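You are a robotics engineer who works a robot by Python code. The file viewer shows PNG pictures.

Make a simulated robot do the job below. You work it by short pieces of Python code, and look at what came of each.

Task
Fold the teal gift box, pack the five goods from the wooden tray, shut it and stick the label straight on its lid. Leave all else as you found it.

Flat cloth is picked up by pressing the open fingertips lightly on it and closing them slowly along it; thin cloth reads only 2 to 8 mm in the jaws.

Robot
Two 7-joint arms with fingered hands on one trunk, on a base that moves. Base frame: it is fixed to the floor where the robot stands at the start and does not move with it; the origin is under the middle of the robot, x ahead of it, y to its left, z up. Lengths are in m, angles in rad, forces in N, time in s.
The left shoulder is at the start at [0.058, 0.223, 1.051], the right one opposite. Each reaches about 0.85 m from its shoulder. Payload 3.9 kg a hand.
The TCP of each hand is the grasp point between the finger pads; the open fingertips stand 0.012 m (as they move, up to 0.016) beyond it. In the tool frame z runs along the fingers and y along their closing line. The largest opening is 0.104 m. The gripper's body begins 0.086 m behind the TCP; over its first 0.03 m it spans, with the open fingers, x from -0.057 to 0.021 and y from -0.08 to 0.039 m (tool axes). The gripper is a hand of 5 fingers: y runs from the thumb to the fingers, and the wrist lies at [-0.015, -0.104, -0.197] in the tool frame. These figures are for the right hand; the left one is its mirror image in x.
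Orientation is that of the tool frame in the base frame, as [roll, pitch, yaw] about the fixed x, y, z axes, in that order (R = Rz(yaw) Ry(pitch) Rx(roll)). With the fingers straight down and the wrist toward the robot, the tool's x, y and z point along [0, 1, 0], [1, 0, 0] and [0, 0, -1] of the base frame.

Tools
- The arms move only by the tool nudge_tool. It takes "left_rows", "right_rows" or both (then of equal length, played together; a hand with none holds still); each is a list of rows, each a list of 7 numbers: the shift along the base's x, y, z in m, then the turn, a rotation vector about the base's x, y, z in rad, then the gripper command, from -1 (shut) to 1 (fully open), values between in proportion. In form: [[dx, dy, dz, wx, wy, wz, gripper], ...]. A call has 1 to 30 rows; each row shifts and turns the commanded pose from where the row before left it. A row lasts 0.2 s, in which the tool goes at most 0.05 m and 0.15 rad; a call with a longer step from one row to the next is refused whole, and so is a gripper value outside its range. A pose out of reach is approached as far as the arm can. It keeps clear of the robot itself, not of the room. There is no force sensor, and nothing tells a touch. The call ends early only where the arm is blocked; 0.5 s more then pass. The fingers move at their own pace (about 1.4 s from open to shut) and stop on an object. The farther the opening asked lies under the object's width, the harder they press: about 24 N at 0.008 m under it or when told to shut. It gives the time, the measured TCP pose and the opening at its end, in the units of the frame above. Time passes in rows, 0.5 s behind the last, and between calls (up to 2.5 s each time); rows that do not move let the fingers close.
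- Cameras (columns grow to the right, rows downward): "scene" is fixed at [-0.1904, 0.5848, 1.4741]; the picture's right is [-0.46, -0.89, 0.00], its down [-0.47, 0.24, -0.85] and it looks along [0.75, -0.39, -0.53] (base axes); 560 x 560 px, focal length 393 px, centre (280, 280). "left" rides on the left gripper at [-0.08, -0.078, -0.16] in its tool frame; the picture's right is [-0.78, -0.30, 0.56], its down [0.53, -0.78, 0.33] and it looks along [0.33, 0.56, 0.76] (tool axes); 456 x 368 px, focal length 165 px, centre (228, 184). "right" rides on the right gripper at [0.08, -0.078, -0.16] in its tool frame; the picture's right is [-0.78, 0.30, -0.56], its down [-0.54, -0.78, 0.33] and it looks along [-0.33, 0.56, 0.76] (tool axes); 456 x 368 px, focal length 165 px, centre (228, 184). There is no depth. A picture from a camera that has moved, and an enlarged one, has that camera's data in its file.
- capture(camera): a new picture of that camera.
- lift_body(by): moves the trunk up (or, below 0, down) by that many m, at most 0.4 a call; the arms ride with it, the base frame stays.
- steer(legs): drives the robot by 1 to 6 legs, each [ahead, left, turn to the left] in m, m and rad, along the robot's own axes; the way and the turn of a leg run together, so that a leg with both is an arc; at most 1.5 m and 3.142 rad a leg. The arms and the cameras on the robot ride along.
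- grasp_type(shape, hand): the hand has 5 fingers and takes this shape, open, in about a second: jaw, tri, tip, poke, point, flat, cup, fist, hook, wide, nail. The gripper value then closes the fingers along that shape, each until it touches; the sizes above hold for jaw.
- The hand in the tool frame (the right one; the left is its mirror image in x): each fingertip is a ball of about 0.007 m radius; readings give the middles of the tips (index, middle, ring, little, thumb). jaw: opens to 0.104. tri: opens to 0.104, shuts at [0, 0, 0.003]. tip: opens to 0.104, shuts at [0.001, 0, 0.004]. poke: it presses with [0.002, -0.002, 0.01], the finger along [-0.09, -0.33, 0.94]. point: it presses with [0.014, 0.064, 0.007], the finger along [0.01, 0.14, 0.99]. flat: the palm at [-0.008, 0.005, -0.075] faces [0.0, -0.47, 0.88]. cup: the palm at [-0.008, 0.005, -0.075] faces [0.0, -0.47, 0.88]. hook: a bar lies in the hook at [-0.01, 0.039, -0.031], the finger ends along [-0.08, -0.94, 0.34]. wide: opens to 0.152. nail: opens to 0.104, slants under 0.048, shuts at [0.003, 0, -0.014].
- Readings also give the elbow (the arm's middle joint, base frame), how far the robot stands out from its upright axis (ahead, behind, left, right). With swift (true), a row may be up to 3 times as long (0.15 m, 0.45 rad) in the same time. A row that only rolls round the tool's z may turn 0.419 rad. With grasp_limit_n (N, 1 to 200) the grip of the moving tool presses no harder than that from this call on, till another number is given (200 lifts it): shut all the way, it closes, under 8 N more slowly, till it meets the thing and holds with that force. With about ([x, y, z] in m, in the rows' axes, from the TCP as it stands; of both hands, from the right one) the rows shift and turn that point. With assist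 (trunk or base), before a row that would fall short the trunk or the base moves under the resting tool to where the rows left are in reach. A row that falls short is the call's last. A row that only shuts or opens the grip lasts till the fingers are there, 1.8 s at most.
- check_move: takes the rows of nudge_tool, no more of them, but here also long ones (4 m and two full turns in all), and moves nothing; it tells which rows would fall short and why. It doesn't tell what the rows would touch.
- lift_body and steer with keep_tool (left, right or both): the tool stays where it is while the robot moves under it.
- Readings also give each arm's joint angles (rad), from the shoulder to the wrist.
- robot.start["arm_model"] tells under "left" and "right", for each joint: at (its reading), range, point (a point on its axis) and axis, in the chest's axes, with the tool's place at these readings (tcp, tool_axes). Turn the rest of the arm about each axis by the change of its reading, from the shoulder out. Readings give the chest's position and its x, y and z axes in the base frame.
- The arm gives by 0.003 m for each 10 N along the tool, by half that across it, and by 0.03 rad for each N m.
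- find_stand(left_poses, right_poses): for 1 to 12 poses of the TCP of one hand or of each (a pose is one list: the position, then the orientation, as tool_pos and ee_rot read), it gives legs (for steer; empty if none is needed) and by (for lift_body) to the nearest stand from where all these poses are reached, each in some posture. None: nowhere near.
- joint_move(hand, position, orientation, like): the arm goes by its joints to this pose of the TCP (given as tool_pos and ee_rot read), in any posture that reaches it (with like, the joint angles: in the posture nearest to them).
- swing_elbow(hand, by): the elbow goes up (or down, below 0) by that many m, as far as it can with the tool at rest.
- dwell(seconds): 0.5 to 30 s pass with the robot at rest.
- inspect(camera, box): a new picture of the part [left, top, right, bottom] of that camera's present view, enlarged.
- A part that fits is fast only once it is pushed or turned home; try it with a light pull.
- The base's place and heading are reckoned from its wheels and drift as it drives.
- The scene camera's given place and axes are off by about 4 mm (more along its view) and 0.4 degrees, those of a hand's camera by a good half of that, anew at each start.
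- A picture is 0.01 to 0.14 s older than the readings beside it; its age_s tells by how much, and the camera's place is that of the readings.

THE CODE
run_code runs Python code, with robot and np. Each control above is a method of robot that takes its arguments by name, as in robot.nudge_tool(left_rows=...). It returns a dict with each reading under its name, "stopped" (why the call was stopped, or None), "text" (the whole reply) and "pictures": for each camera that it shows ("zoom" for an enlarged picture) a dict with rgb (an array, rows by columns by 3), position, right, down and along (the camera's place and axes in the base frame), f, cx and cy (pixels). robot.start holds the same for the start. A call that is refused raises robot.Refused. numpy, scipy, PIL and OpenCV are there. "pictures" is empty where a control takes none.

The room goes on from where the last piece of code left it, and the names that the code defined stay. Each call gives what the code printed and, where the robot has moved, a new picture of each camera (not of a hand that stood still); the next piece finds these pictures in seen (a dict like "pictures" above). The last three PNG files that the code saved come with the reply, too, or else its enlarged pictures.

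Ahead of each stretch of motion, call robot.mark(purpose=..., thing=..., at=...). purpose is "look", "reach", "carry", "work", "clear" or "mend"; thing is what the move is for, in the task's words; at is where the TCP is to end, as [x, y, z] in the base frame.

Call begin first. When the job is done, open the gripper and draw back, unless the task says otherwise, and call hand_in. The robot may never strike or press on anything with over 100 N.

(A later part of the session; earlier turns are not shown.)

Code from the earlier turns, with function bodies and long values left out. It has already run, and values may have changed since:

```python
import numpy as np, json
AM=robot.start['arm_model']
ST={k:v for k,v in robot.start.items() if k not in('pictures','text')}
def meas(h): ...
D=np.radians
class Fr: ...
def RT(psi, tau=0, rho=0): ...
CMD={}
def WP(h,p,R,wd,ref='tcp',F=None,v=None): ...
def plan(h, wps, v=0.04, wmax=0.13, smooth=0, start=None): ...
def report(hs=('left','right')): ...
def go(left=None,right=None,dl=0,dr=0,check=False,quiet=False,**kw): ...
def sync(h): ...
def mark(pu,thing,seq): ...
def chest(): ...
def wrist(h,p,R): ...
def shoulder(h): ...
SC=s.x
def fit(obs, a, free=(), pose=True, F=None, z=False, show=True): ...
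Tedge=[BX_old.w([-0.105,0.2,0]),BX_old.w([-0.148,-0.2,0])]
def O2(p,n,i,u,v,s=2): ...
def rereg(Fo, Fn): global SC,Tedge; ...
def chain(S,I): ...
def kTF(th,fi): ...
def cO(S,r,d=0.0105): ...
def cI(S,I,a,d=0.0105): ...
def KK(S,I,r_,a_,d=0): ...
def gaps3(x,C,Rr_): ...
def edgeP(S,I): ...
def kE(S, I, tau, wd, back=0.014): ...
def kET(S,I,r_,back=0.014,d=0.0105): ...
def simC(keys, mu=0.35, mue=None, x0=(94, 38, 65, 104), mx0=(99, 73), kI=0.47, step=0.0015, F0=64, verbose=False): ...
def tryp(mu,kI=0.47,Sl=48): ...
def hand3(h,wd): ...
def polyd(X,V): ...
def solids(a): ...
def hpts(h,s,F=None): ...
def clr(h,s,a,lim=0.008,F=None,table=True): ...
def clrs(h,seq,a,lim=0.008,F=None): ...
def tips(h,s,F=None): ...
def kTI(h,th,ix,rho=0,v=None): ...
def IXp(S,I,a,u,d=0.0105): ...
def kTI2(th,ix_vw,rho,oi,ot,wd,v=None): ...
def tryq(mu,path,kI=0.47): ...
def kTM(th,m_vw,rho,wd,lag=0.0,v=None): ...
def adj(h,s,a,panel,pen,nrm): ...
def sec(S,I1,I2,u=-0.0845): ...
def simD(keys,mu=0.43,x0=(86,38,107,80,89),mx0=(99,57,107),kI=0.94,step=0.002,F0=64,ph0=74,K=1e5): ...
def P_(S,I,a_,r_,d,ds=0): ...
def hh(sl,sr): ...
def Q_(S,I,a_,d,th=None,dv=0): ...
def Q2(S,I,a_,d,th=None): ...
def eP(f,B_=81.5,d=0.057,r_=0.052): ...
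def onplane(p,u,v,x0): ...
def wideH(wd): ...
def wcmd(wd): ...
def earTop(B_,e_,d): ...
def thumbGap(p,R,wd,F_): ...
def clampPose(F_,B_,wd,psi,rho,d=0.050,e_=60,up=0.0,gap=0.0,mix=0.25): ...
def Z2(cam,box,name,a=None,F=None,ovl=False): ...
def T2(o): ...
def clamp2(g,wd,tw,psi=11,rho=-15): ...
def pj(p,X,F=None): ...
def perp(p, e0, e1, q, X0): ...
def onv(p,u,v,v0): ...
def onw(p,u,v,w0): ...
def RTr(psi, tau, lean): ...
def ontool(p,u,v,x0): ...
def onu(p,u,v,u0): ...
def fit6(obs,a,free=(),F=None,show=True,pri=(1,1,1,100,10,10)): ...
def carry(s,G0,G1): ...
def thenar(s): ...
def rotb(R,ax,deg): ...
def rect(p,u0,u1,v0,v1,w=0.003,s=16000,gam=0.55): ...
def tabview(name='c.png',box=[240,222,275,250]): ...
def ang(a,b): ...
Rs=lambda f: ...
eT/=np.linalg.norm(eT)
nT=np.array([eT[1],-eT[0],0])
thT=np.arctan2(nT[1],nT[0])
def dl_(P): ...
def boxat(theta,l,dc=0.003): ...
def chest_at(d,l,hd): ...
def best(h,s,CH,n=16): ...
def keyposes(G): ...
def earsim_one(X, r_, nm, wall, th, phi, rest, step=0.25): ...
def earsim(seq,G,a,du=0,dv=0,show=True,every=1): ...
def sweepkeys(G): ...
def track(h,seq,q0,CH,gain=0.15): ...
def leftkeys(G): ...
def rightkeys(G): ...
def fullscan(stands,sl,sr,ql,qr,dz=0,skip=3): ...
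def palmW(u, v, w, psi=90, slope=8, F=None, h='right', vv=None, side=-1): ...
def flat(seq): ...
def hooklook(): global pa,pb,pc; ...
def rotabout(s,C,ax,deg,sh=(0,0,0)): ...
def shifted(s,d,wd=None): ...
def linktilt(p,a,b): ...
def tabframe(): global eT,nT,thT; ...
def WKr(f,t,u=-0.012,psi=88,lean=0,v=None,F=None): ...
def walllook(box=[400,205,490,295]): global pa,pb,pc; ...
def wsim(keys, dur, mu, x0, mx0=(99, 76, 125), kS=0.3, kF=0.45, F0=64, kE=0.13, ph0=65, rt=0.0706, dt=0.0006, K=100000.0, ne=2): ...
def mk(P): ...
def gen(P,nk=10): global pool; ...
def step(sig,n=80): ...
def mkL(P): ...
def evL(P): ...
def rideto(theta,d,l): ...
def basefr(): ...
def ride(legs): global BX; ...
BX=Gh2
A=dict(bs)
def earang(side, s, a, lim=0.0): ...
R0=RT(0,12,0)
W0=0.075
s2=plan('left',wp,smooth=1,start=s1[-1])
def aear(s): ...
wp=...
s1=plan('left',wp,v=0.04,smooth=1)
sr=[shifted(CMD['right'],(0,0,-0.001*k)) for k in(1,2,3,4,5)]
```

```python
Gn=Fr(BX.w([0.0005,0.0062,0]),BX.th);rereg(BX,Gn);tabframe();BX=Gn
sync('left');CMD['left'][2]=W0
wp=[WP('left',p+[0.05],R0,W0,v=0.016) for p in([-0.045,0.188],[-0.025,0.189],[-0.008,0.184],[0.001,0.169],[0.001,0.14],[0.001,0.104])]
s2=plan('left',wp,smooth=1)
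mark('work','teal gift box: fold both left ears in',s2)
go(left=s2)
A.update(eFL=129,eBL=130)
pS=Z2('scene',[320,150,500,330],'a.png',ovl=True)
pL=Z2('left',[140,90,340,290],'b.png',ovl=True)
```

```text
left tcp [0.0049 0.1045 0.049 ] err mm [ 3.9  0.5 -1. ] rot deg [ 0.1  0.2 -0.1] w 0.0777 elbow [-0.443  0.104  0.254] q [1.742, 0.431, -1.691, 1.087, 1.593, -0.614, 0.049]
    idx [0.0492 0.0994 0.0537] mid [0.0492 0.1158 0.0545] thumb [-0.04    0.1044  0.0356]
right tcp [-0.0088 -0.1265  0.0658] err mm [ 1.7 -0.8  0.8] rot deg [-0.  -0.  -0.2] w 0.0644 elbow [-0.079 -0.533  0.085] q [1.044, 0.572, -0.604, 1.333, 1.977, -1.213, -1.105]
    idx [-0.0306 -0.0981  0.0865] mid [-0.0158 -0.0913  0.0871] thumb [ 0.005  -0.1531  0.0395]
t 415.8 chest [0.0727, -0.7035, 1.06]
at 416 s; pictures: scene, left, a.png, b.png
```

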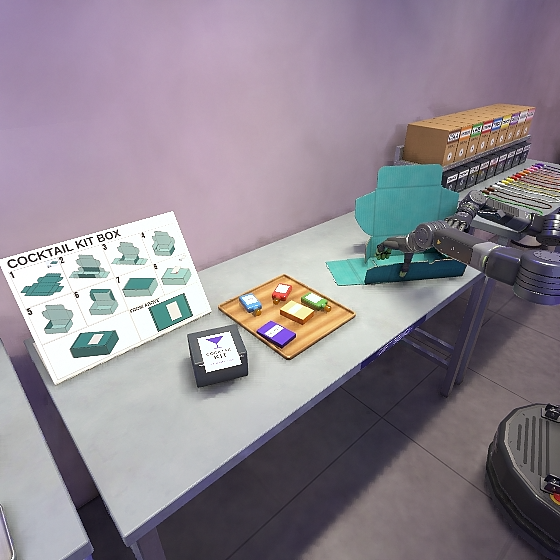

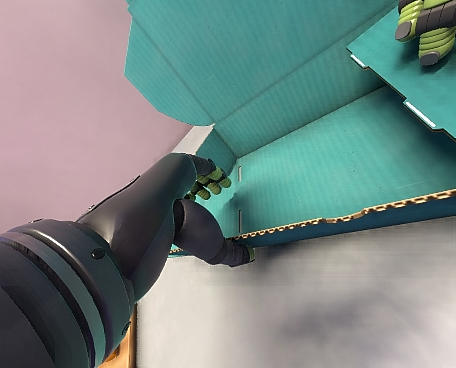

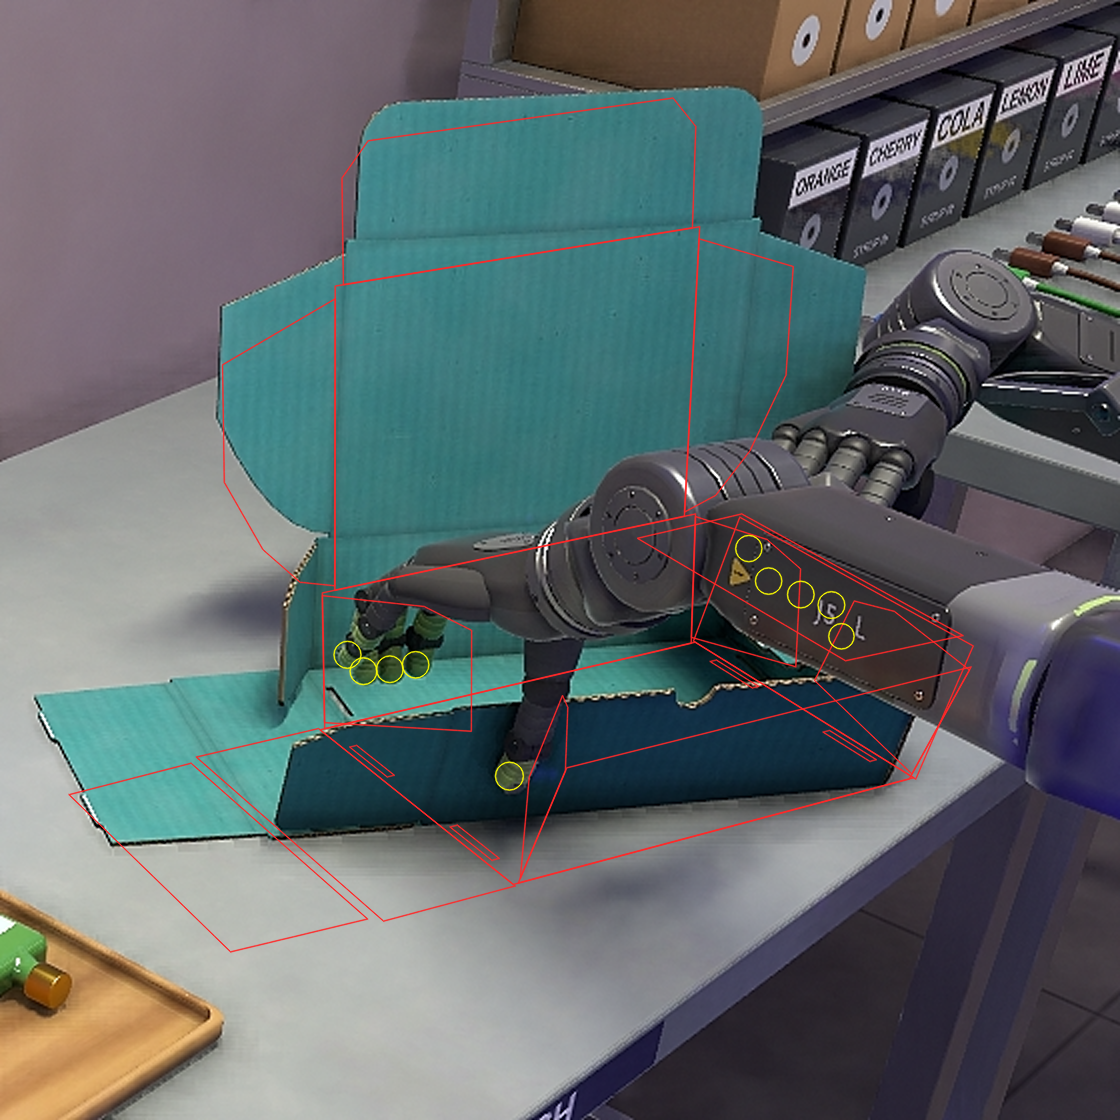

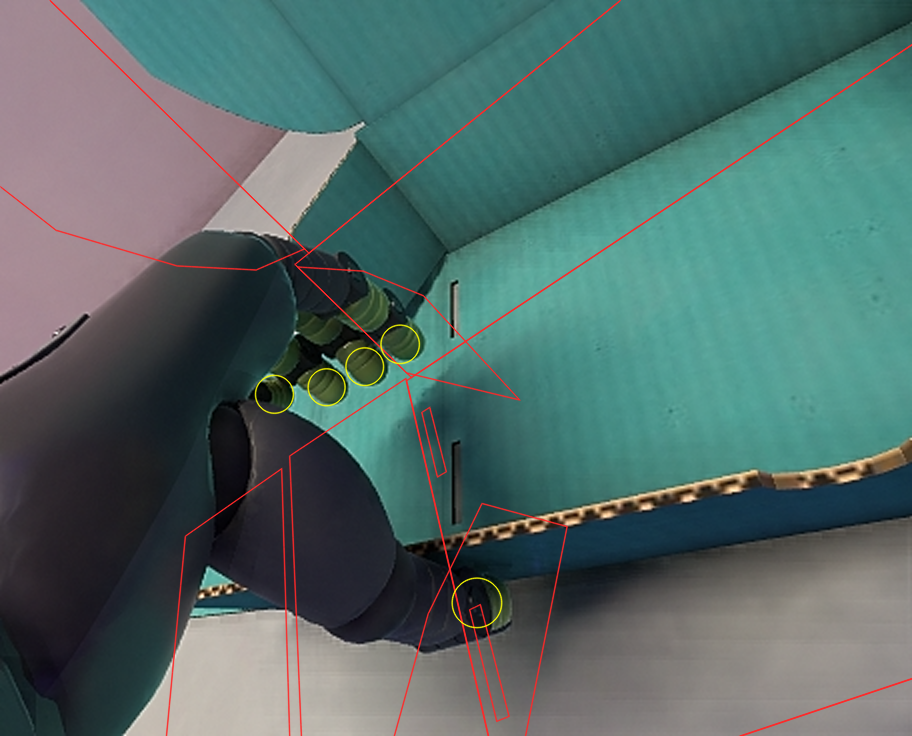

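```python
oS=[O2(pS,'IL',2,35,695),O2(pS,'IL',1,113,842),O2(pS,'SL',2,171,680),O2(pS,'SL',1,272,835),O2(pS,'lid',2,348,240),O2(pS,'lid',3,760,219),O2(pS,'fL',4,222,306),O2(pS,'fR',4,865,268),O2(pS,'eBL',1,282,703),O2(pS,'base',0,886,781),O2(pS,'eFL',2,295,745),O2(pS,'eFL',1,277,826),O2(pS,'B',2,318,538)]
G,b=fit(oS,dict(A,eFL=0,eBL=58),['B','lid','eBL','F','eFL']);BX=G;A=dict(b)
print(dl_(BX.O),np.degrees(BX.th-thT));report()
pL=Z2('left',[280,0,456,240],'b.png',ovl=True)
pR=Z2('right',[60,60,400,368],'c.png',ovl=True)
```

```text
shift [ 0.0324 -0.008   0.    ] turn -14.15 heading -17.11 {'B': np.float64(78.6), 'lid': np.float64(0.5), 'eBL': np.float64(58.1), 'F': np.float64(78.5), 'eFL': np.float64(1.4)} res mm [ 0.6  0.   0.1  0.2  1.2 -1.2  0.3  0.5 -0.8  1.  -0.7 -0.1  0.   0.2  1.   0.2 -0.   0.2 -0.7 -0.3  0.1 -0.  -0.7  0.3 -0.6 -0.3]
(np.float64(0.16861786178208168), np.float64(-0.20663443564760428)) -33.00667197451065
left tcp [-0.0542  0.1023  0.049 ] err mm [ 3.7  1.4 -1. ] rot deg [ 0.   0.2 -0.1] w 0.0777 elbow [-0.488 -0.007  0.254] q [1.742, 0.431, -1.691, 1.087, 1.593, -0.614, 0.049]
    idx [-0.01    0.1082  0.0537] mid [-0.014   0.1241  0.0545] thumb [-0.0977  0.0913  0.0356]
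right tcp [-0.011  -0.125   0.0658] err mm [ 1.9 -0.4  0.8] rot deg [-0.  -0.  -0.2] w 0.0644 elbow [ 0.02  -0.536  0.085] q [1.044, 0.572, -0.604, 1.333, 1.977, -1.213, -1.105]
    idx [-0.0391 -0.1028  0.0865] mid [-0.0264 -0.0926  0.0871] thumb [ 0.0089 -0.1474  0.0395]
t 415.8 chest [0.0727, -0.7035, 1.06]
at 416 s; pictures: b.png, c.png
```

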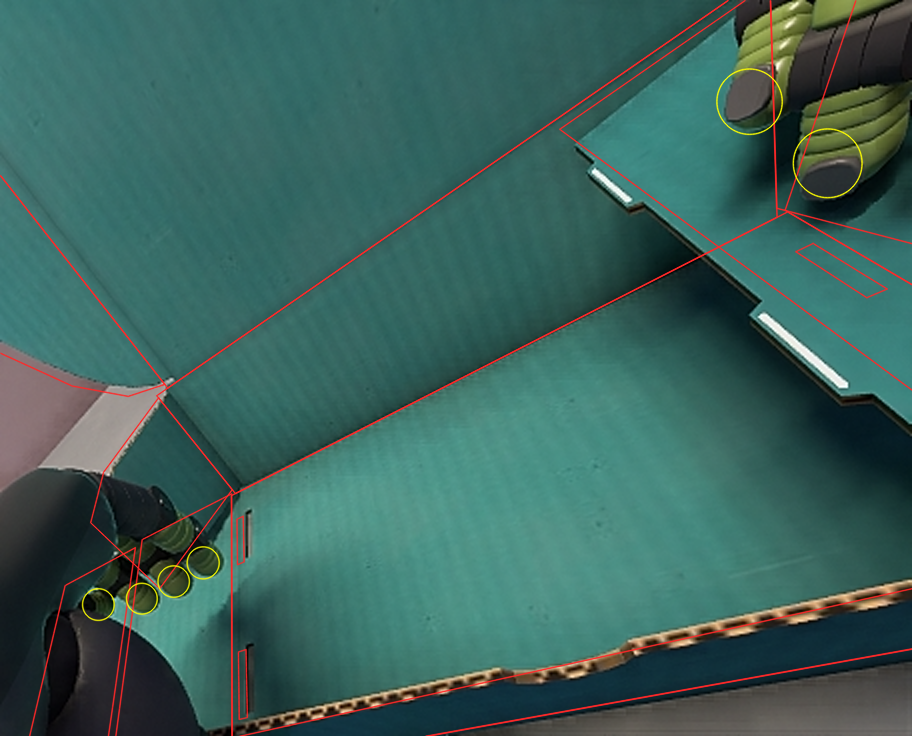

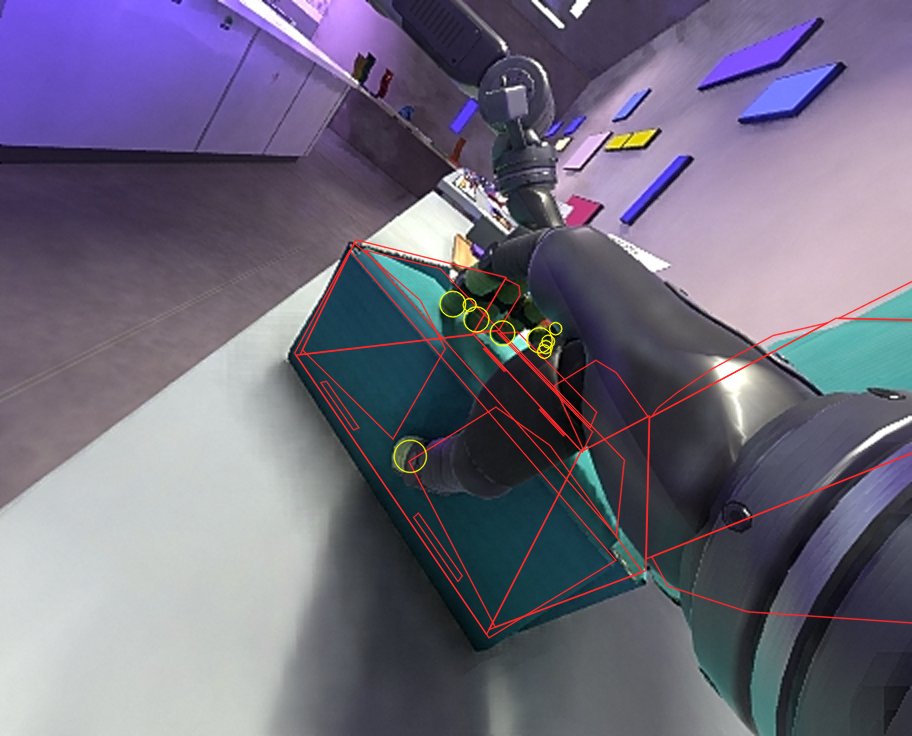

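```python
Gn=Fr(BX.w([0,-0.0018,0]),BX.th);rereg(BX,Gn);tabframe();BX=Gn
for n in('rock','lock','done'):
    try: print(n,np.round(np.array(globals()[n],float),4).tolist())
    except Exception as e: print(n,type(globals()[n]),e)
def boxpose(theta,d,l):
    O=Tedge[0]+d*nT+l*eT;O[2]=BX.O[2];return Fr(O,thT+D(theta))
def WKl(f,t,u=-0.012,psi=-88,lean=0,v=None,F=None):
    # f,t given in right-side coords (v<0); mirrored to the left
    k=kTF(t,f);return WP('left',[u,-k[0],k[1]],RTr(psi,k[2],lean),max(k[3],0),v=v,F=F)
def closing(W,psi,F):
    ks=[(cI(60,70,0.05),cO(60,0.05)),(cI(85,95,0.05),cO(85,0.05)),(cI(88,130,0.05),cO(88,0.04)),(cI(88,160,0.055),cO(88,0.03)),(cI(90,180,0.055),cO(90,0.025))]
    return [W(f,t,psi=psi,F=F) for f,t in ks]
ql=ST['left_joint angles'];qr=ST['right_joint angles']
for l in(-0.19,-0.24,-0.29):
    G=boxpose(12,0.095,l);print('l',l,'base in box',np.round(G.b(basefr().O),3))
    for h,W,ps,q in(('left',WKl,-88,ql),('right',WKr,88,qr)):
        sq=plan(h,closing(W,ps,G));Q,E,M,EL=track(h,sq,q,chest())
        print('  ',h,'err',np.round(E[-14:].max()*1e3,1),'margin',np.round(M[-14:].min(0),2),'elbow',np.round(G.b(EL[-14]),2),np.round(G.b(EL[-1]),2),'dist',[round(np.linalg.norm(wrist(h,s[0],s[1])-shoulder(h)),2) for s in sq[-14::4]])
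```

```text
rock [[-0.0832, 0.0477, -0.1468, 0.0435], [-0.0784, 0.0741, -0.1538, 0.0454], [-0.0863, 0.0863, -0.1567, 0.0436], [-0.0984, 0.0878, -0.1567, 0.0436], [-0.098, 0.0759, -0.1553, 0.0422], [-0.0919, 0.0654, -0.1505, 0.0428], [-0.0906, 0.0529, -0.1463, 0.0406], [-0.0953, 0.0402, -0.1432, 0.0377], [-0.1045, 0.0316, -0.1416, 0.0322], [-0.1154, 0.0264, -0.1405, 0.0326]]
lock [[-0.0804, 0.0574, -0.1439, 0.0447], [-0.0868, 0.0463, -0.1432, 0.0449], [-0.0946, 0.038, -0.1419, 0.0372], [-0.0995, 0.0333, -0.1411, 0.0324], [-0.1065, 0.0296, -0.1411, 0.0324]]
done [[-0.1548, 0.1211, -0.1656, 0.0454], [-0.125, 0.1419, -0.1452, 0.0566], [-0.0933, 0.1372, -0.1405, 0.0578], [-0.077, 0.1236, -0.1395, 0.058], [-0.0689, 0.1057, -0.1395, 0.058], [-0.0666, 0.0869, -0.1395, 0.058], [-0.0873, 0.1138, -0.1395, 0.058], [-0.1201, 0.1201, -0.1551, 0.0525], [-0.1419, 0.1122, -0.1678, 0.0434], [-0.1364, 0.1014, -0.1698, 0.0413], [-0.1281, 0.0869, -0.1698, 0.0413]]
l -0.19 base in box [-0.608 -0.059  0.   ]
   left err 9.7 margin [1.42 0.66 1.34 0.09 0.65 0.13 1.26] elbow [-0.31  0.29  0.09] [-0.28  0.32  0.2 ] dist [np.float64(0.62), np.float64(0.62), np.float64(0.59), np.float64(0.57)]
   right err 0.1 margin [1.47 0.73 1.38 0.93 0.64 0.49 1.52] elbow [-0.31 -0.38  0.03] [-0.23 -0.4   0.19] dist [np.float64(0.56), np.float64(0.56), np.float64(0.53), np.float64(0.54)]
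l -0.24 base in box [-0.597 -0.01   0.   ]
   left err 0.0 margin [1.43 0.65 1.33 0.55 0.59 0.3  1.41] elbow [-0.32  0.32  0.06] [-0.27  0.35  0.2 ] dist [np.float64(0.6), np.float64(0.6), np.float64(0.57), np.float64(0.56)]
   right err 0.1 margin [1.5  0.8  1.4  0.92 0.59 0.41 1.54] elbow [-0.31 -0.34  0.03] [-0.24 -0.39  0.19] dist [np.float64(0.56), np.float64(0.56), np.float64(0.53), np.float64(0.52)]
l -0.29 base in box [-0.587  0.039  0.   ]
   left err 0.0 margin [1.43 0.61 1.31 0.78 0.62 0.43 1.47] elbow [-0.32  0.36  0.04] [-0.25  0.38  0.2 ] dist [np.float64(0.58), np.float64(0.58), np.float64(0.55), np.float64(0.55)]
   right err 0.1 margin [1.53 0.87 1.43 0.88 0.53 0.33 1.54] elbow [-0.3  -0.31  0.04] [-0.25 -0.37  0.19] dist [np.float64(0.57), np.float64(0.56), np.float64(0.53), np.float64(0.51)]
at 416 s; pictures: none, as the robot has not moved
```

```python
c0=CMD['right'];print(np.round(BX.b(c0[0]),3))
Aop=dict(A,SR=47,IR=105,F=70,B=70,eFR=75,eBR=75)
WH=0.06;RH=RT(90,0,0)
wp=[(*shifted(c0,(0,-0.034,0.012)),0.018),(*shifted(c0,(0,-0.056,0.035)),0.03),WP('right',[-0.005,-0.16,0.15],RT(118,22,0),WH),WP('right',[0,-0.08,0.155],RT(102,10,0),WH),WP('right',[0,-0.02,0.11],RT(92,2,0),WH),WP('right',[0,-0.012,0.05],RH,WH),WP('right',[0,-0.012,0.016],RH,WH,v=0.025)]
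r1=plan('right',wp,v=0.045,smooth=1)
clrs('right',r1,Aop,lim=0.012)
def hhmin(sl,sr):
    X,r,n=hpts('left',sl);Y,q,m=hpts('right',sr);d=np.linalg.norm(X[:,None]-Y[None],axis=2)-r[:,None]-q[None];i,j=np.unravel_index(d.argmin(),d.shape);return round(d.min(),3),n[i],m[j]
print([hhmin(CMD['left'],s) for s in r1[-6:]])
G2=boxpose(12,0.095,-0.27)
hold=WP('right',[0,-0.012,0.0085],RH,WH)[:3]
def between(Ga,Gb,t): return Fr(Ga.O+(Gb.O-Ga.O)*t,Ga.th+(Gb.th-Ga.th)*t)
N=12;ts=[(1-np.cos(np.pi*(i+1)/N))/2 for i in range(N)]
dragR=[carry(hold,BX,between(BX,G2,t)) for t in ts]
r=go(right=r1+[hold]+dragR,check=True)
print(hhmin(WP('left',[0.001,0.104,0.05],R0,W0)[:3],hold))
```

```text
[-0.013 -0.123  0.065]
0 [-0.013 -0.14   0.071] 0.509 {'thumb-eBR': 9, 'thumb-SR': -3, 'middle-IR': -3, 'thumb-IR': -10, 'ring-IR': 7, 'index-IR': -7}
1 [-0.013 -0.157  0.081] 0.496 {'index-eFR': 10, 'thumb-SR': -8, 'thumb-IR': -3, 'index-IR': 1, 'ring-IR': -6, 'little-IR': 5, 'middle-IR': -5}
2 [-0.012 -0.171  0.097] 0.487 {'thumb-SR': 8, 'thumb-IR': 4}
3 [-0.01  -0.172  0.117] 0.469 {}
4 [-0.007 -0.165  0.134] 0.458 {}
5 [-0.005 -0.15   0.147] 0.457 {}
6 [-0.003 -0.125  0.152] 0.466 {}
7 [-0.001 -0.095  0.151] 0.483 {}
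8 [-0.    -0.063  0.139] 0.505 {}
9 [-0.    -0.035  0.114] 0.53 {}
10 [ 0.    -0.018  0.078] 0.545 {}
11 [ 0.    -0.013  0.044] 0.551 {}
12 [ 0.    -0.012  0.016] 0.553 {'middle-base': 2, 'thumb-base': 4, 'ring-base': 6, 'index-base': 3, 'middle-table': 5, 'thumb-table': 7, 'ring-table': 9, 'index-table': 6}
[(np.float64(0.121), np.str_('cam'), np.str_('index')), (np.float64(0.109), np.str_('index'), np.str_('middle')), (np.float64(0.082), np.str_('index'), np.str_('middle')), (np.float64(0.064), np.str_('index'), np.str_('middle')), (np.float64(0.057), np.str_('index'), np.str_('middle')), (np.float64(0.058), np.str_('index'), np.str_('middle'))]
26 rows: every row is in reach
right fingertips at the last pose, as now bent (base frame): [[0.571, -0.432, 0.807], [0.586, -0.424, 0.807], [0.601, -0.415, 0.81], [0.614, -0.407, 0.823], [0.614, -0.5, 0.808]]
(np.float64(0.048), np.str_('index'), np.str_('ring'))
at 416 s; pictures: scene
```

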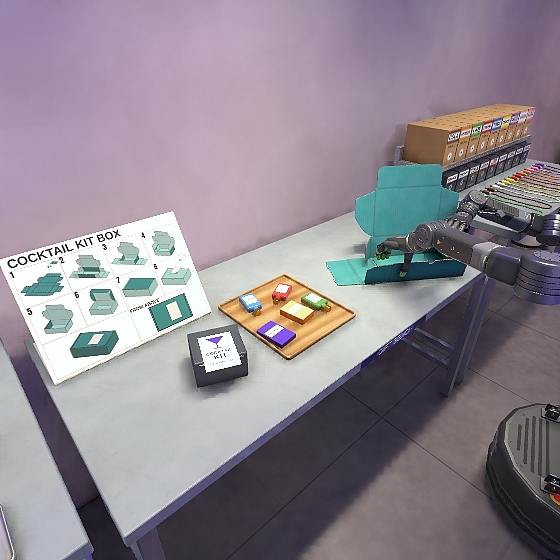

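```python
wp=[(*shifted(c0,(0,-0.042,0.012)),0.02),(*shifted(c0,(0,-0.062,0.037)),0.03),WP('right',[-0.005,-0.165,0.15],RT(118,22,0),WH),WP('right',[0,-0.08,0.158],RT(102,10,0),WH),WP('right',[0,-0.02,0.11],RT(92,2,0),WH),WP('right',[0,-0.012,0.05],RH,WH)]
r1=plan('right',wp,v=0.045,smooth=1)
sync('left');CMD['left'][2]=W0
l1=plan('left',[(*shifted(CMD['left'],(-0.018,0.005,0)),0.015),WP('left',[-0.076,0.15,0.052],RT(12,12,0),W0,v=0.02)])
robot.mark(purpose='mend',thing='teal gift box: hold it by its floor to turn it back',at=[float(x) for x in r1[-1][0]])
go(left=l1,right=r1)
A.update(SR=47,IR=105,F=70,B=70,eFR=75,eBR=75)
pS=Z2('scene',[320,150,500,330],'a.png',ovl=True)
pR=Z2('right',[100,60,400,340],'c.png',ovl=True)
```

```text
left tcp [-0.0785  0.1495  0.0531] err mm [-2.5 -0.5  1.1] rot deg [-0.3 -0.1 -0.2] w 0.073 elbow [-0.499  0.     0.234] q [1.688, 0.457, -1.559, 0.939, 1.759, -0.698, -0.284]
    idx [-0.0342  0.1537  0.058 ] mid [-0.0375  0.1698  0.0587] thumb [-0.1216  0.1406  0.0403]
right tcp [ 0.     -0.0128  0.0551] err mm [ 0.  -0.8  5.1] rot deg [-0.2 -0.2  0.1] w 0.0597 elbow [ 0.006 -0.412  0.181] q [1.482, 0.291, -1.068, 1.15, 1.131, -1.199, 0.038]
    idx [-0.0062  0.0244  0.0507] mid [0.0115 0.0238 0.0514] thumb [-0.0004 -0.0512  0.0527]
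t 418.8 chest [0.0732, -0.7022, 1.0582]
at 419 s; pictures: scene, right, left, a.png, c.png
```

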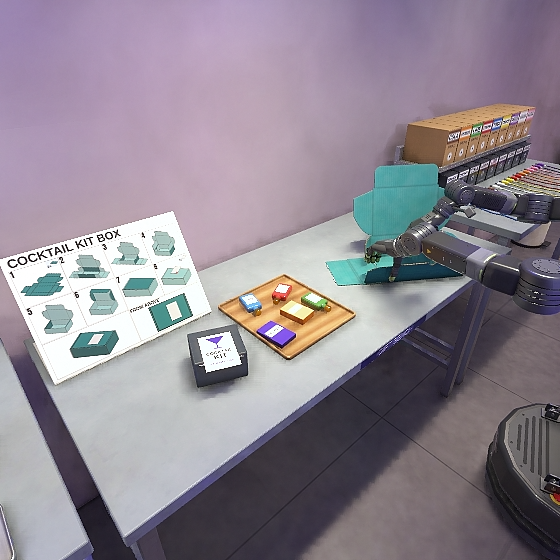

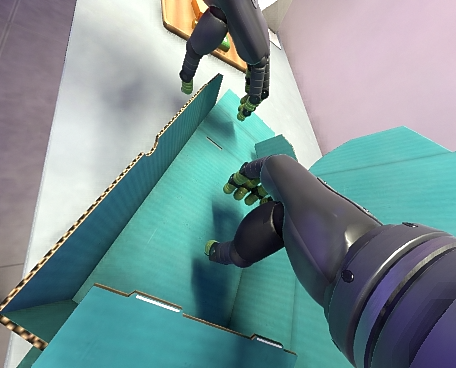

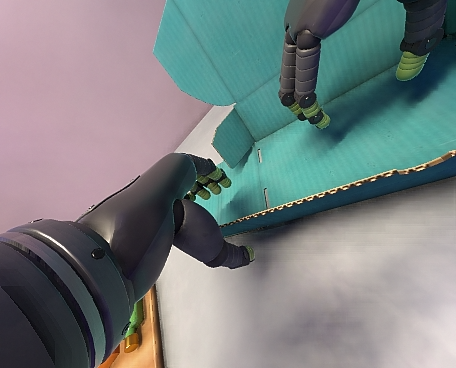

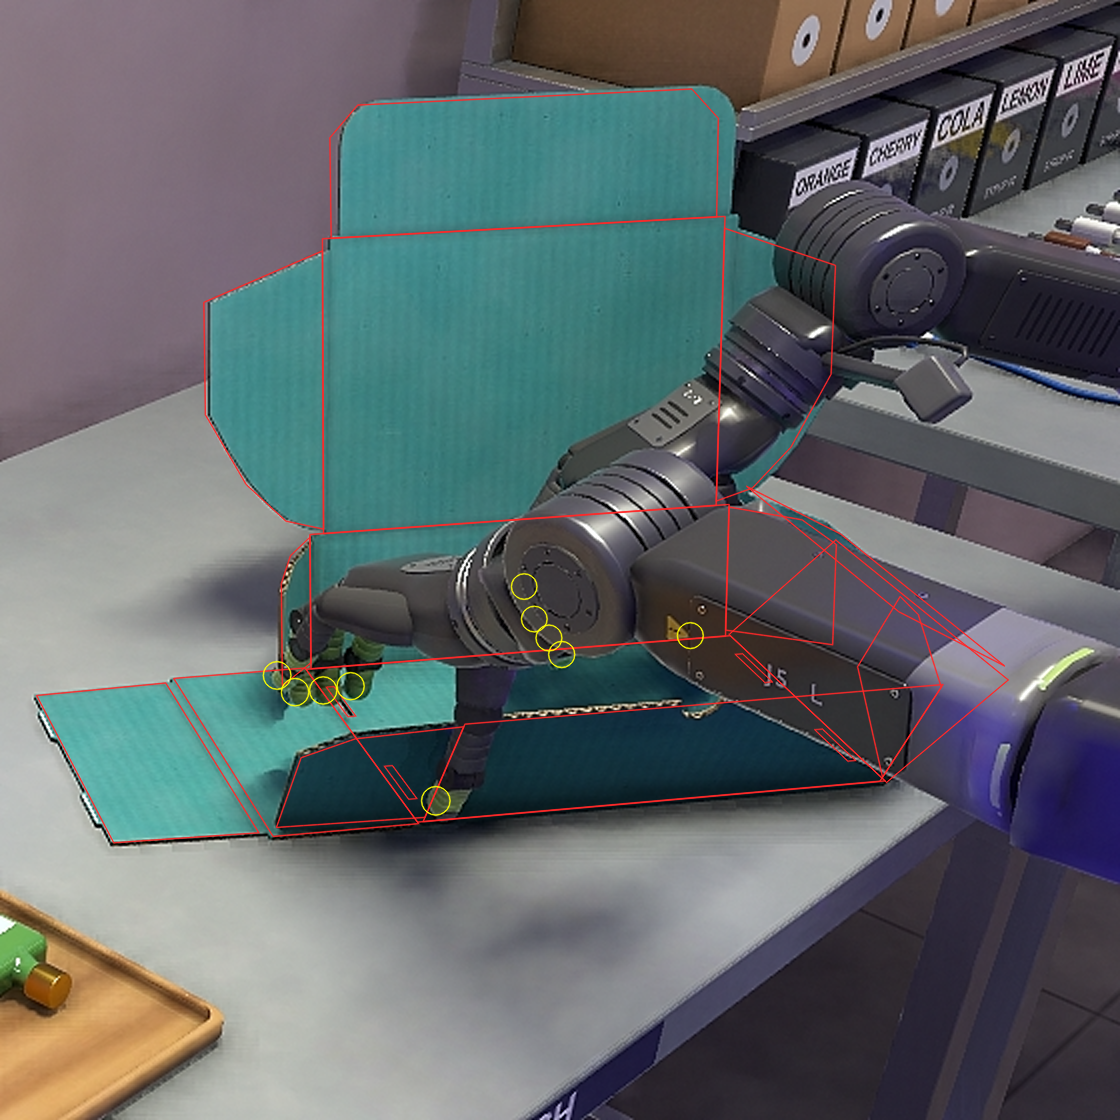

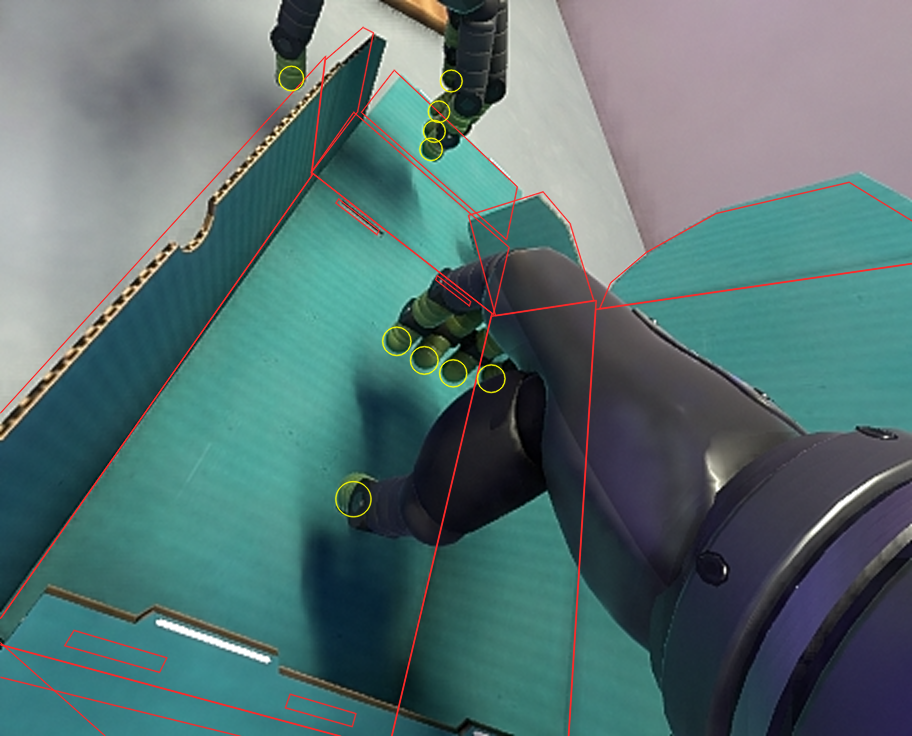

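```python
CAMO={'left':np.array([-0.08,-0.078,-0.16]),'right':np.array([0.08,-0.078,-0.16])}
r=robot.capture(camera='right');print([k for k in r],[k for k in r['pictures']['right']])
for h in('left','right'):
    pic=robot.capture(camera=h)['pictures'][h];p,R=meas(h)
    print(h,np.round(BX.R.T@(np.array(pic['position'])-(p+R@CAMO[h]))*1e3,1))
oS=[O2(pS,'IL',2,35,695),O2(pS,'IL',1,113,842),O2(pS,'SL',2,171,680),O2(pS,'SL',1,272,835),O2(pS,'lid',2,331,237),O2(pS,'lid',3,736,214),O2(pS,'fL',4,210,302),O2(pS,'base',0,886,781),O2(pS,'eFL',2,296,754),O2(pS,'eFL',1,277,826)]
G,b=fit(oS,A,['B','F','eFL'])
G3,b3=fit([O2(pR,'IR',1,48,592),O2(pR,'eFL',2,378,38),O2(pR,'slotL0','c',362,219),O2(pR,'base',1,318,176),O2(pR,'fL',4,860,173)],b,['F','B','SR','IR'])
```

```text
['stopped', 'text', 'taken', 'pictures'] ['position', 'right', 'down', 'along', 'f', 'cx', 'cy', 'age_s', 'rgb']
left [-1.  -3.1  0.7]
right [-0.8  2.4  1.4]
shift [0.0001 0.0003 0.    ] turn 0.0 heading -17.11 {'B': np.float64(73.2), 'F': np.float64(72.7), 'eFL': np.float64(1.4)} res mm [ 0.3 -0.  -0.2  0.1  0.9 -1.2  0.   0.5 -0.4  0.8  0.3  1.  -0.2  0.3 -1.  -0.3  1.2 -0.5 -0.9  0.4]
shift [ 0.0003 -0.0015  0.    ] turn -1.74 heading -18.84 {'F': np.float64(67.5), 'B': np.float64(74.1), 'SR': np.float64(102.2), 'IR': np.float64(-0.0)} res mm [-0.5 -0.3  0.2 -0.3  0.2  1.1  0.5  0.4 -1.9  0.1]
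at 419 s; pictures: none, as the robot has not moved
```

```python
BX=G;A=dict(b);A.update(SR=60,IR=115)
r2=plan('right',[WP('right',[0,-0.012,0.019],RH,WH,v=0.016)]);r2.append(r2[-1])
go(right=r2)
```

```text
left tcp [-0.0786  0.1494  0.0529] err mm [-2.5 -0.4  0.9] rot deg [-0.3 -0.1 -0.2] w 0.073 elbow [-0.499 -0.     0.234] q [1.686, 0.457, -1.559, 0.939, 1.759, -0.698, -0.286]
    idx [-0.0343  0.1535  0.0578] mid [-0.0376  0.1696  0.0585] thumb [-0.1217  0.1404  0.0401]
right tcp [ 0.0003 -0.0116  0.0193] err mm [0.3 0.4 0.3] rot deg [-0.1 -0.2  0.1] w 0.0597 elbow [ 0.    -0.417  0.162] q [1.424, 0.291, -1.079, 1.141, 1.103, -1.143, 0.023]
    idx [-0.006   0.0257  0.015 ] mid [0.0117 0.0251 0.0156] thumb [-0.0001 -0.05    0.0169]
t 419.9 chest [0.0731, -0.7023, 1.0581]
at 420 s; pictures: scene, right
```

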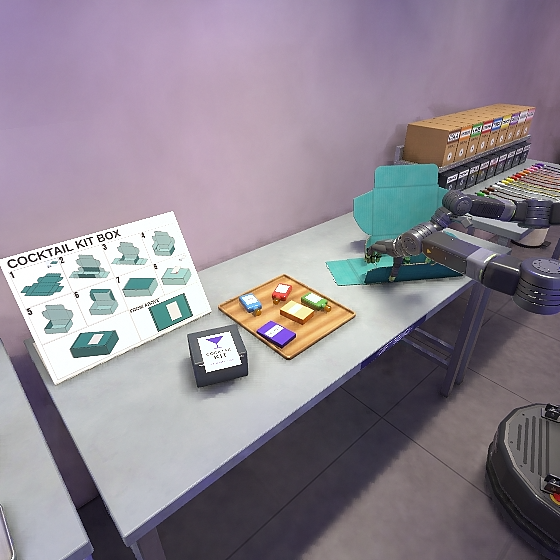

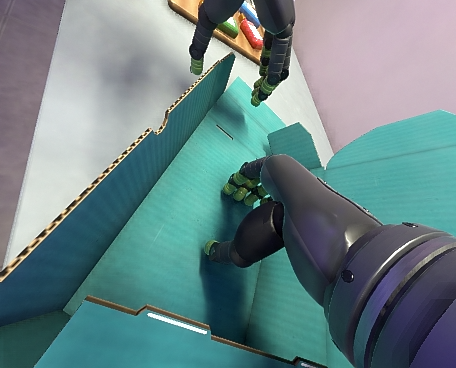

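```python
sync('left');CMD['left'][2]=W0
RH=RT(90,1.2,0);hold=WP('right',[0,-0.012,0.0075],RH,WH)[:3]
pre=plan('right',[(*hold,0.006)])
N=13;ts=[(1-np.cos(np.pi*(i+1)/N))/2 for i in range(N)]
G2=boxpose(12,0.095,-0.27)
dragR=[carry(hold,BX,between(BX,G2,t)) for t in ts]
p0=BX.b(CMD['left'][0])
dragL=[WP('left',p0+(np.array([-0.076,0.188,0.05])-p0)*t,RT(12*(1-t),12,0),W0,F=between(BX,G2,t))[:3] for t in ts]
print(max(np.linalg.norm(a[0]-b[0]) for a,b in zip(dragL,dragL[1:])))
r=go(left=dragL,right=pre+dragR,dl=len(pre),check=True)
if 'every row' in r['text']:
    robot.mark(purpose='work',thing='teal gift box: turn it so that the left side panel overhangs the table edge',at=[float(x) for x in dragR[-1][0]])
    go(right=pre)
```

```text
0.02589205158168873
15 rows: every row is in reach
left fingertips at the last pose, as now bent (base frame): [[0.478, -0.307, 0.857], [0.47, -0.292, 0.857], [0.461, -0.277, 0.86], [0.452, -0.266, 0.874], [0.396, -0.343, 0.839]]
right fingertips at the last pose, as now bent (base frame): [[0.573, -0.434, 0.807], [0.588, -0.427, 0.807], [0.602, -0.418, 0.81], [0.615, -0.409, 0.823], [0.613, -0.498, 0.807]]
left tcp [-0.0791  0.1491  0.0531] err mm [-0.4 -0.2  0.2] rot deg [ 0.   0.  -0.1] w 0.073 elbow [-0.499  0.002  0.236] q [1.688, 0.456, -1.559, 0.937, 1.759, -0.698, -0.288]
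    idx [-0.0347  0.1532  0.058 ] mid [-0.038   0.1693  0.0587] thumb [-0.1222  0.1402  0.0403]
right tcp [ 0.0007 -0.0123  0.0142] err mm [ 0.7 -0.3  6.7] rot deg [-0.4  0.1  0.2] w 0.0599 elbow [ 0.008 -0.421  0.161] q [1.417, 0.307, -1.101, 1.152, 1.119, -1.103, 0.03]
    idx [-0.0056  0.0251  0.0106] mid [0.0121 0.0244 0.0111] thumb [ 0.0004 -0.0506  0.0111]
t 420.8 chest [0.0712, -0.7027, 1.0573]
at 421 s; pictures: scene, right
```

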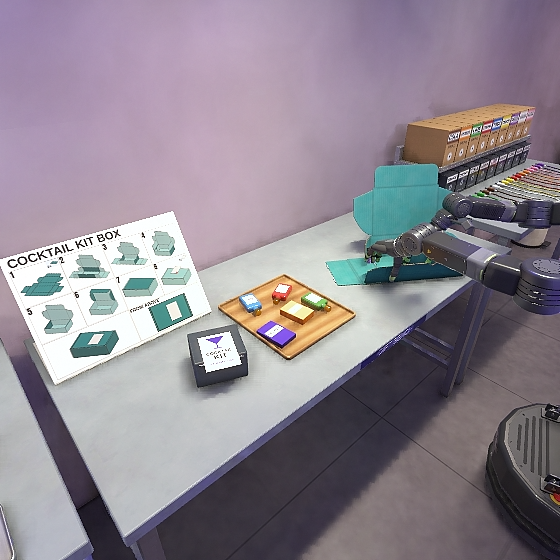

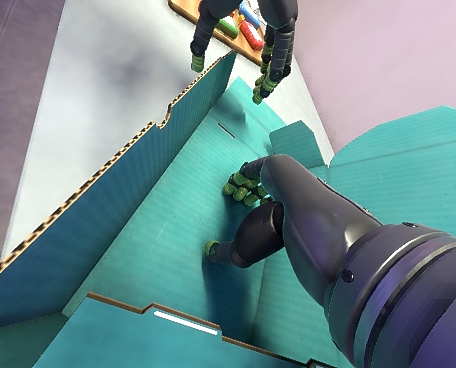

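```python
go(left=dragL,right=dragR,quiet=True);BX=G2;report()
pS=Z2('scene',[320,150,520,350],'a.png',ovl=True)
pL=Z2('left',[120,20,420,260],'b.png',ovl=True)
pR=Z2('right',[60,30,400,368],'c.png',ovl=True)
```

```text
left tcp [-0.0747  0.185   0.0483] err mm [ 1.3 -3.  -1.7] rot deg [0.2 0.2 0.3] w 0.073 elbow [-0.328  0.475  0.276] q [1.829, 0.757, -1.792, 2.122, 0.682, -1.244, 1.503]
    idx [-0.0304  0.1802  0.053 ] mid [-0.0305  0.1966  0.0539] thumb [-0.1188  0.1849  0.0357]
right tcp [ 0.0006 -0.0132  0.0138] err mm [ 0.6 -1.2  6.3] rot deg [-0.3 -0.   0.1] w 0.0604 elbow [-0.225 -0.296  0.147] q [1.347, 0.438, -0.99, 1.215, 1.59, -1.368, -0.866]
    idx [-0.0057  0.0242  0.0102] mid [0.012  0.0235 0.0108] thumb [ 0.0007 -0.0523  0.0098]
t 424.7 chest [0.0698, -0.7042, 1.0598]
at 425 s; pictures: scene, right, left, a.png, b.png, c.png
```

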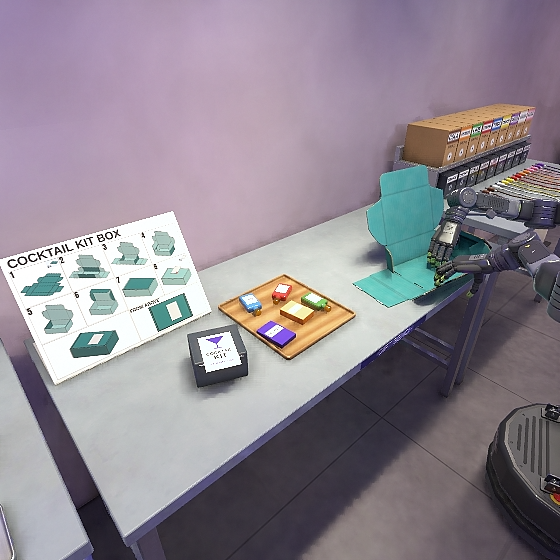

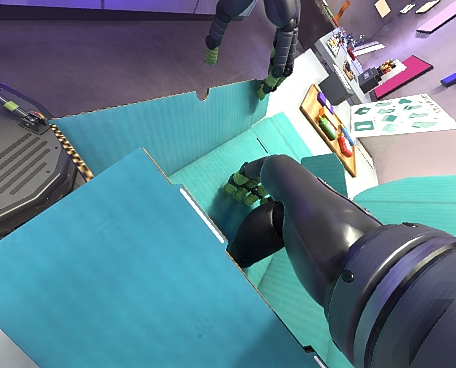

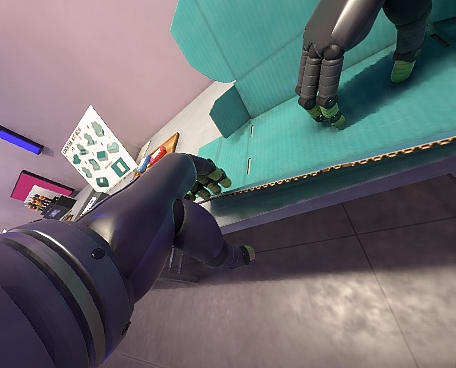

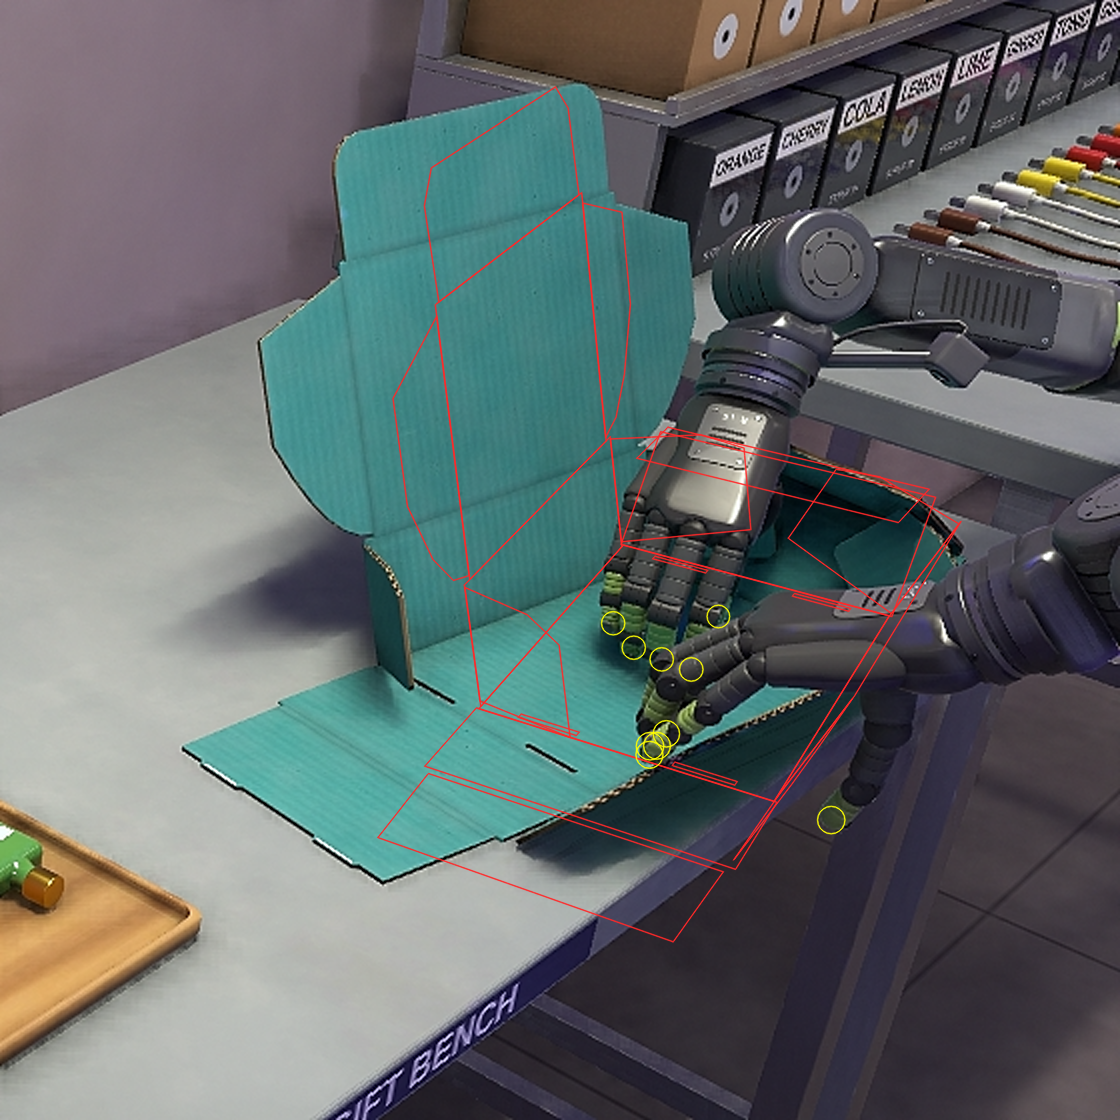

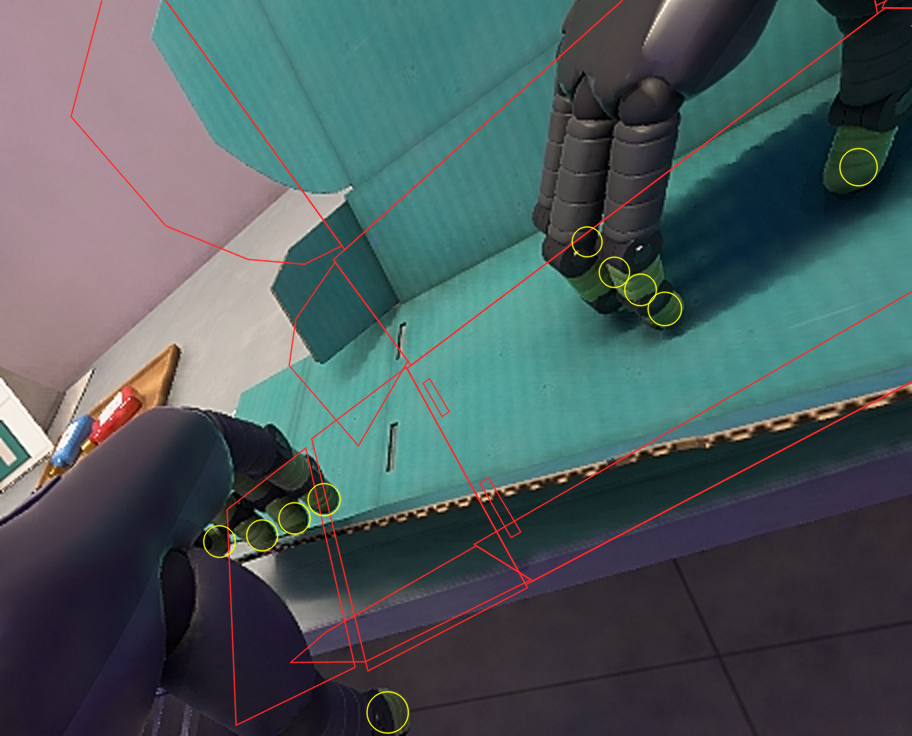

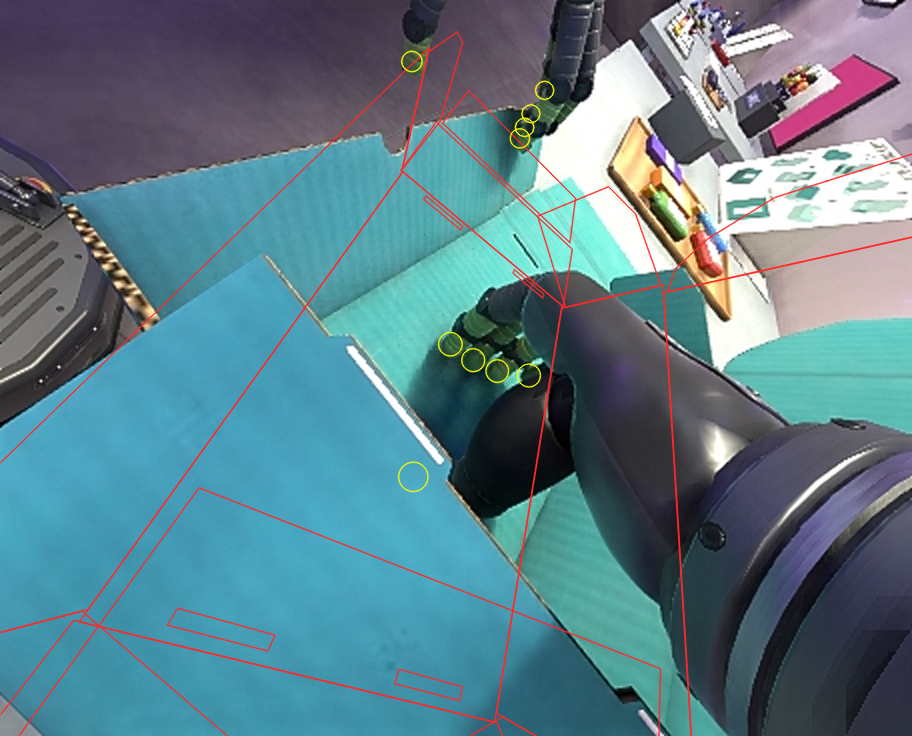

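```python
oS=[O2(pS,'IL',2,183,748),O2(pS,'IL',1,383,880),O2(pS,'SL',2,279,704),O2(pS,'SL',1,499,839),O2(pS,'lid',2,341,262),O2(pS,'lid',3,613,193),O2(pS,'fL',4,260,341),O2(pS,'fR',4,688,222),O2(pS,'slotL0','c',552,758),O2(pS,'slotL1','c',434,692),O2(pS,'eBL',1,411,687),O2(pS,'B',2,368,540)]
G,b=fit(oS,A,['B','lid','eBL']);BX=G;A=dict(b)
G3,b3=fit([O2(pR,'F',3,64,197),O2(pR,'IR',1,264,258),O2(pS,'eFL',2,572,815)],dict(A,F=50),['F','SR','IR','eFL'],pose=False);print(dl_(BX.O),np.degrees(BX.th-thT));report()
A=dict(b3)
pS=Z2('scene',[380,220,510,350],'a.png',ovl=True)
pL=Z2('left',[120,20,420,260],'b.png',ovl=True)
pR=Z2('right',[0,30,400,368],'c.png',ovl=True)
```

```text
shift [0.0264 0.027  0.    ] turn -21.36 heading 6.54 {'B': np.float64(69.7), 'lid': np.float64(-0.1), 'eBL': np.float64(57.1)} res mm [-0.4 -1.2  0.2  0.3  0.6 -2.1  2.3 -0.2 -0.7  1.5  0.4  0.3 -0.3  0.1  0.7  0.6 -0.6  0.  -0.6 -0.8  0.3  1.5 -1.9  0.4]
shift [ 0.  0. -0.] turn -0.0 heading 6.54 {'F': np.float64(48.6), 'SR': np.float64(48.4), 'IR': np.float64(93.0), 'eFL': np.float64(-3.3)} res mm [-0.7 -1.1  0.   0.   5.4 -3.1]
(np.float64(0.11518376522944204), np.float64(-0.23808307819505997)) -9.360798411388517
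left tcp [-0.1517  0.1103  0.0483] err mm [ 2.3 -2.3 -1.7] rot deg [0.2 0.2 0.3] w 0.073 elbow [-0.493  0.288  0.276] q [1.829, 0.757, -1.792, 2.122, 0.682, -1.244, 1.503]
    idx [-0.1087  0.122   0.053 ] mid [-0.1147  0.1372  0.0539] thumb [-0.1927  0.0942  0.0357]
right tcp [-0.0094 -0.0468  0.0138] err mm [ 1.  -0.9  6.3] rot deg [-0.3 -0.1  0.1] w 0.0604 elbow [-0.116 -0.392  0.147] q [1.347, 0.438, -0.99, 1.215, 1.59, -1.368, -0.866]
    idx [-0.0288 -0.0143  0.0102] mid [-0.0121 -0.0085  0.0108] thumb [ 0.005  -0.0833  0.0098]
t 424.7 chest [0.0698, -0.7042, 1.0598]
at 425 s; pictures: a.png, b.png, c.png
```

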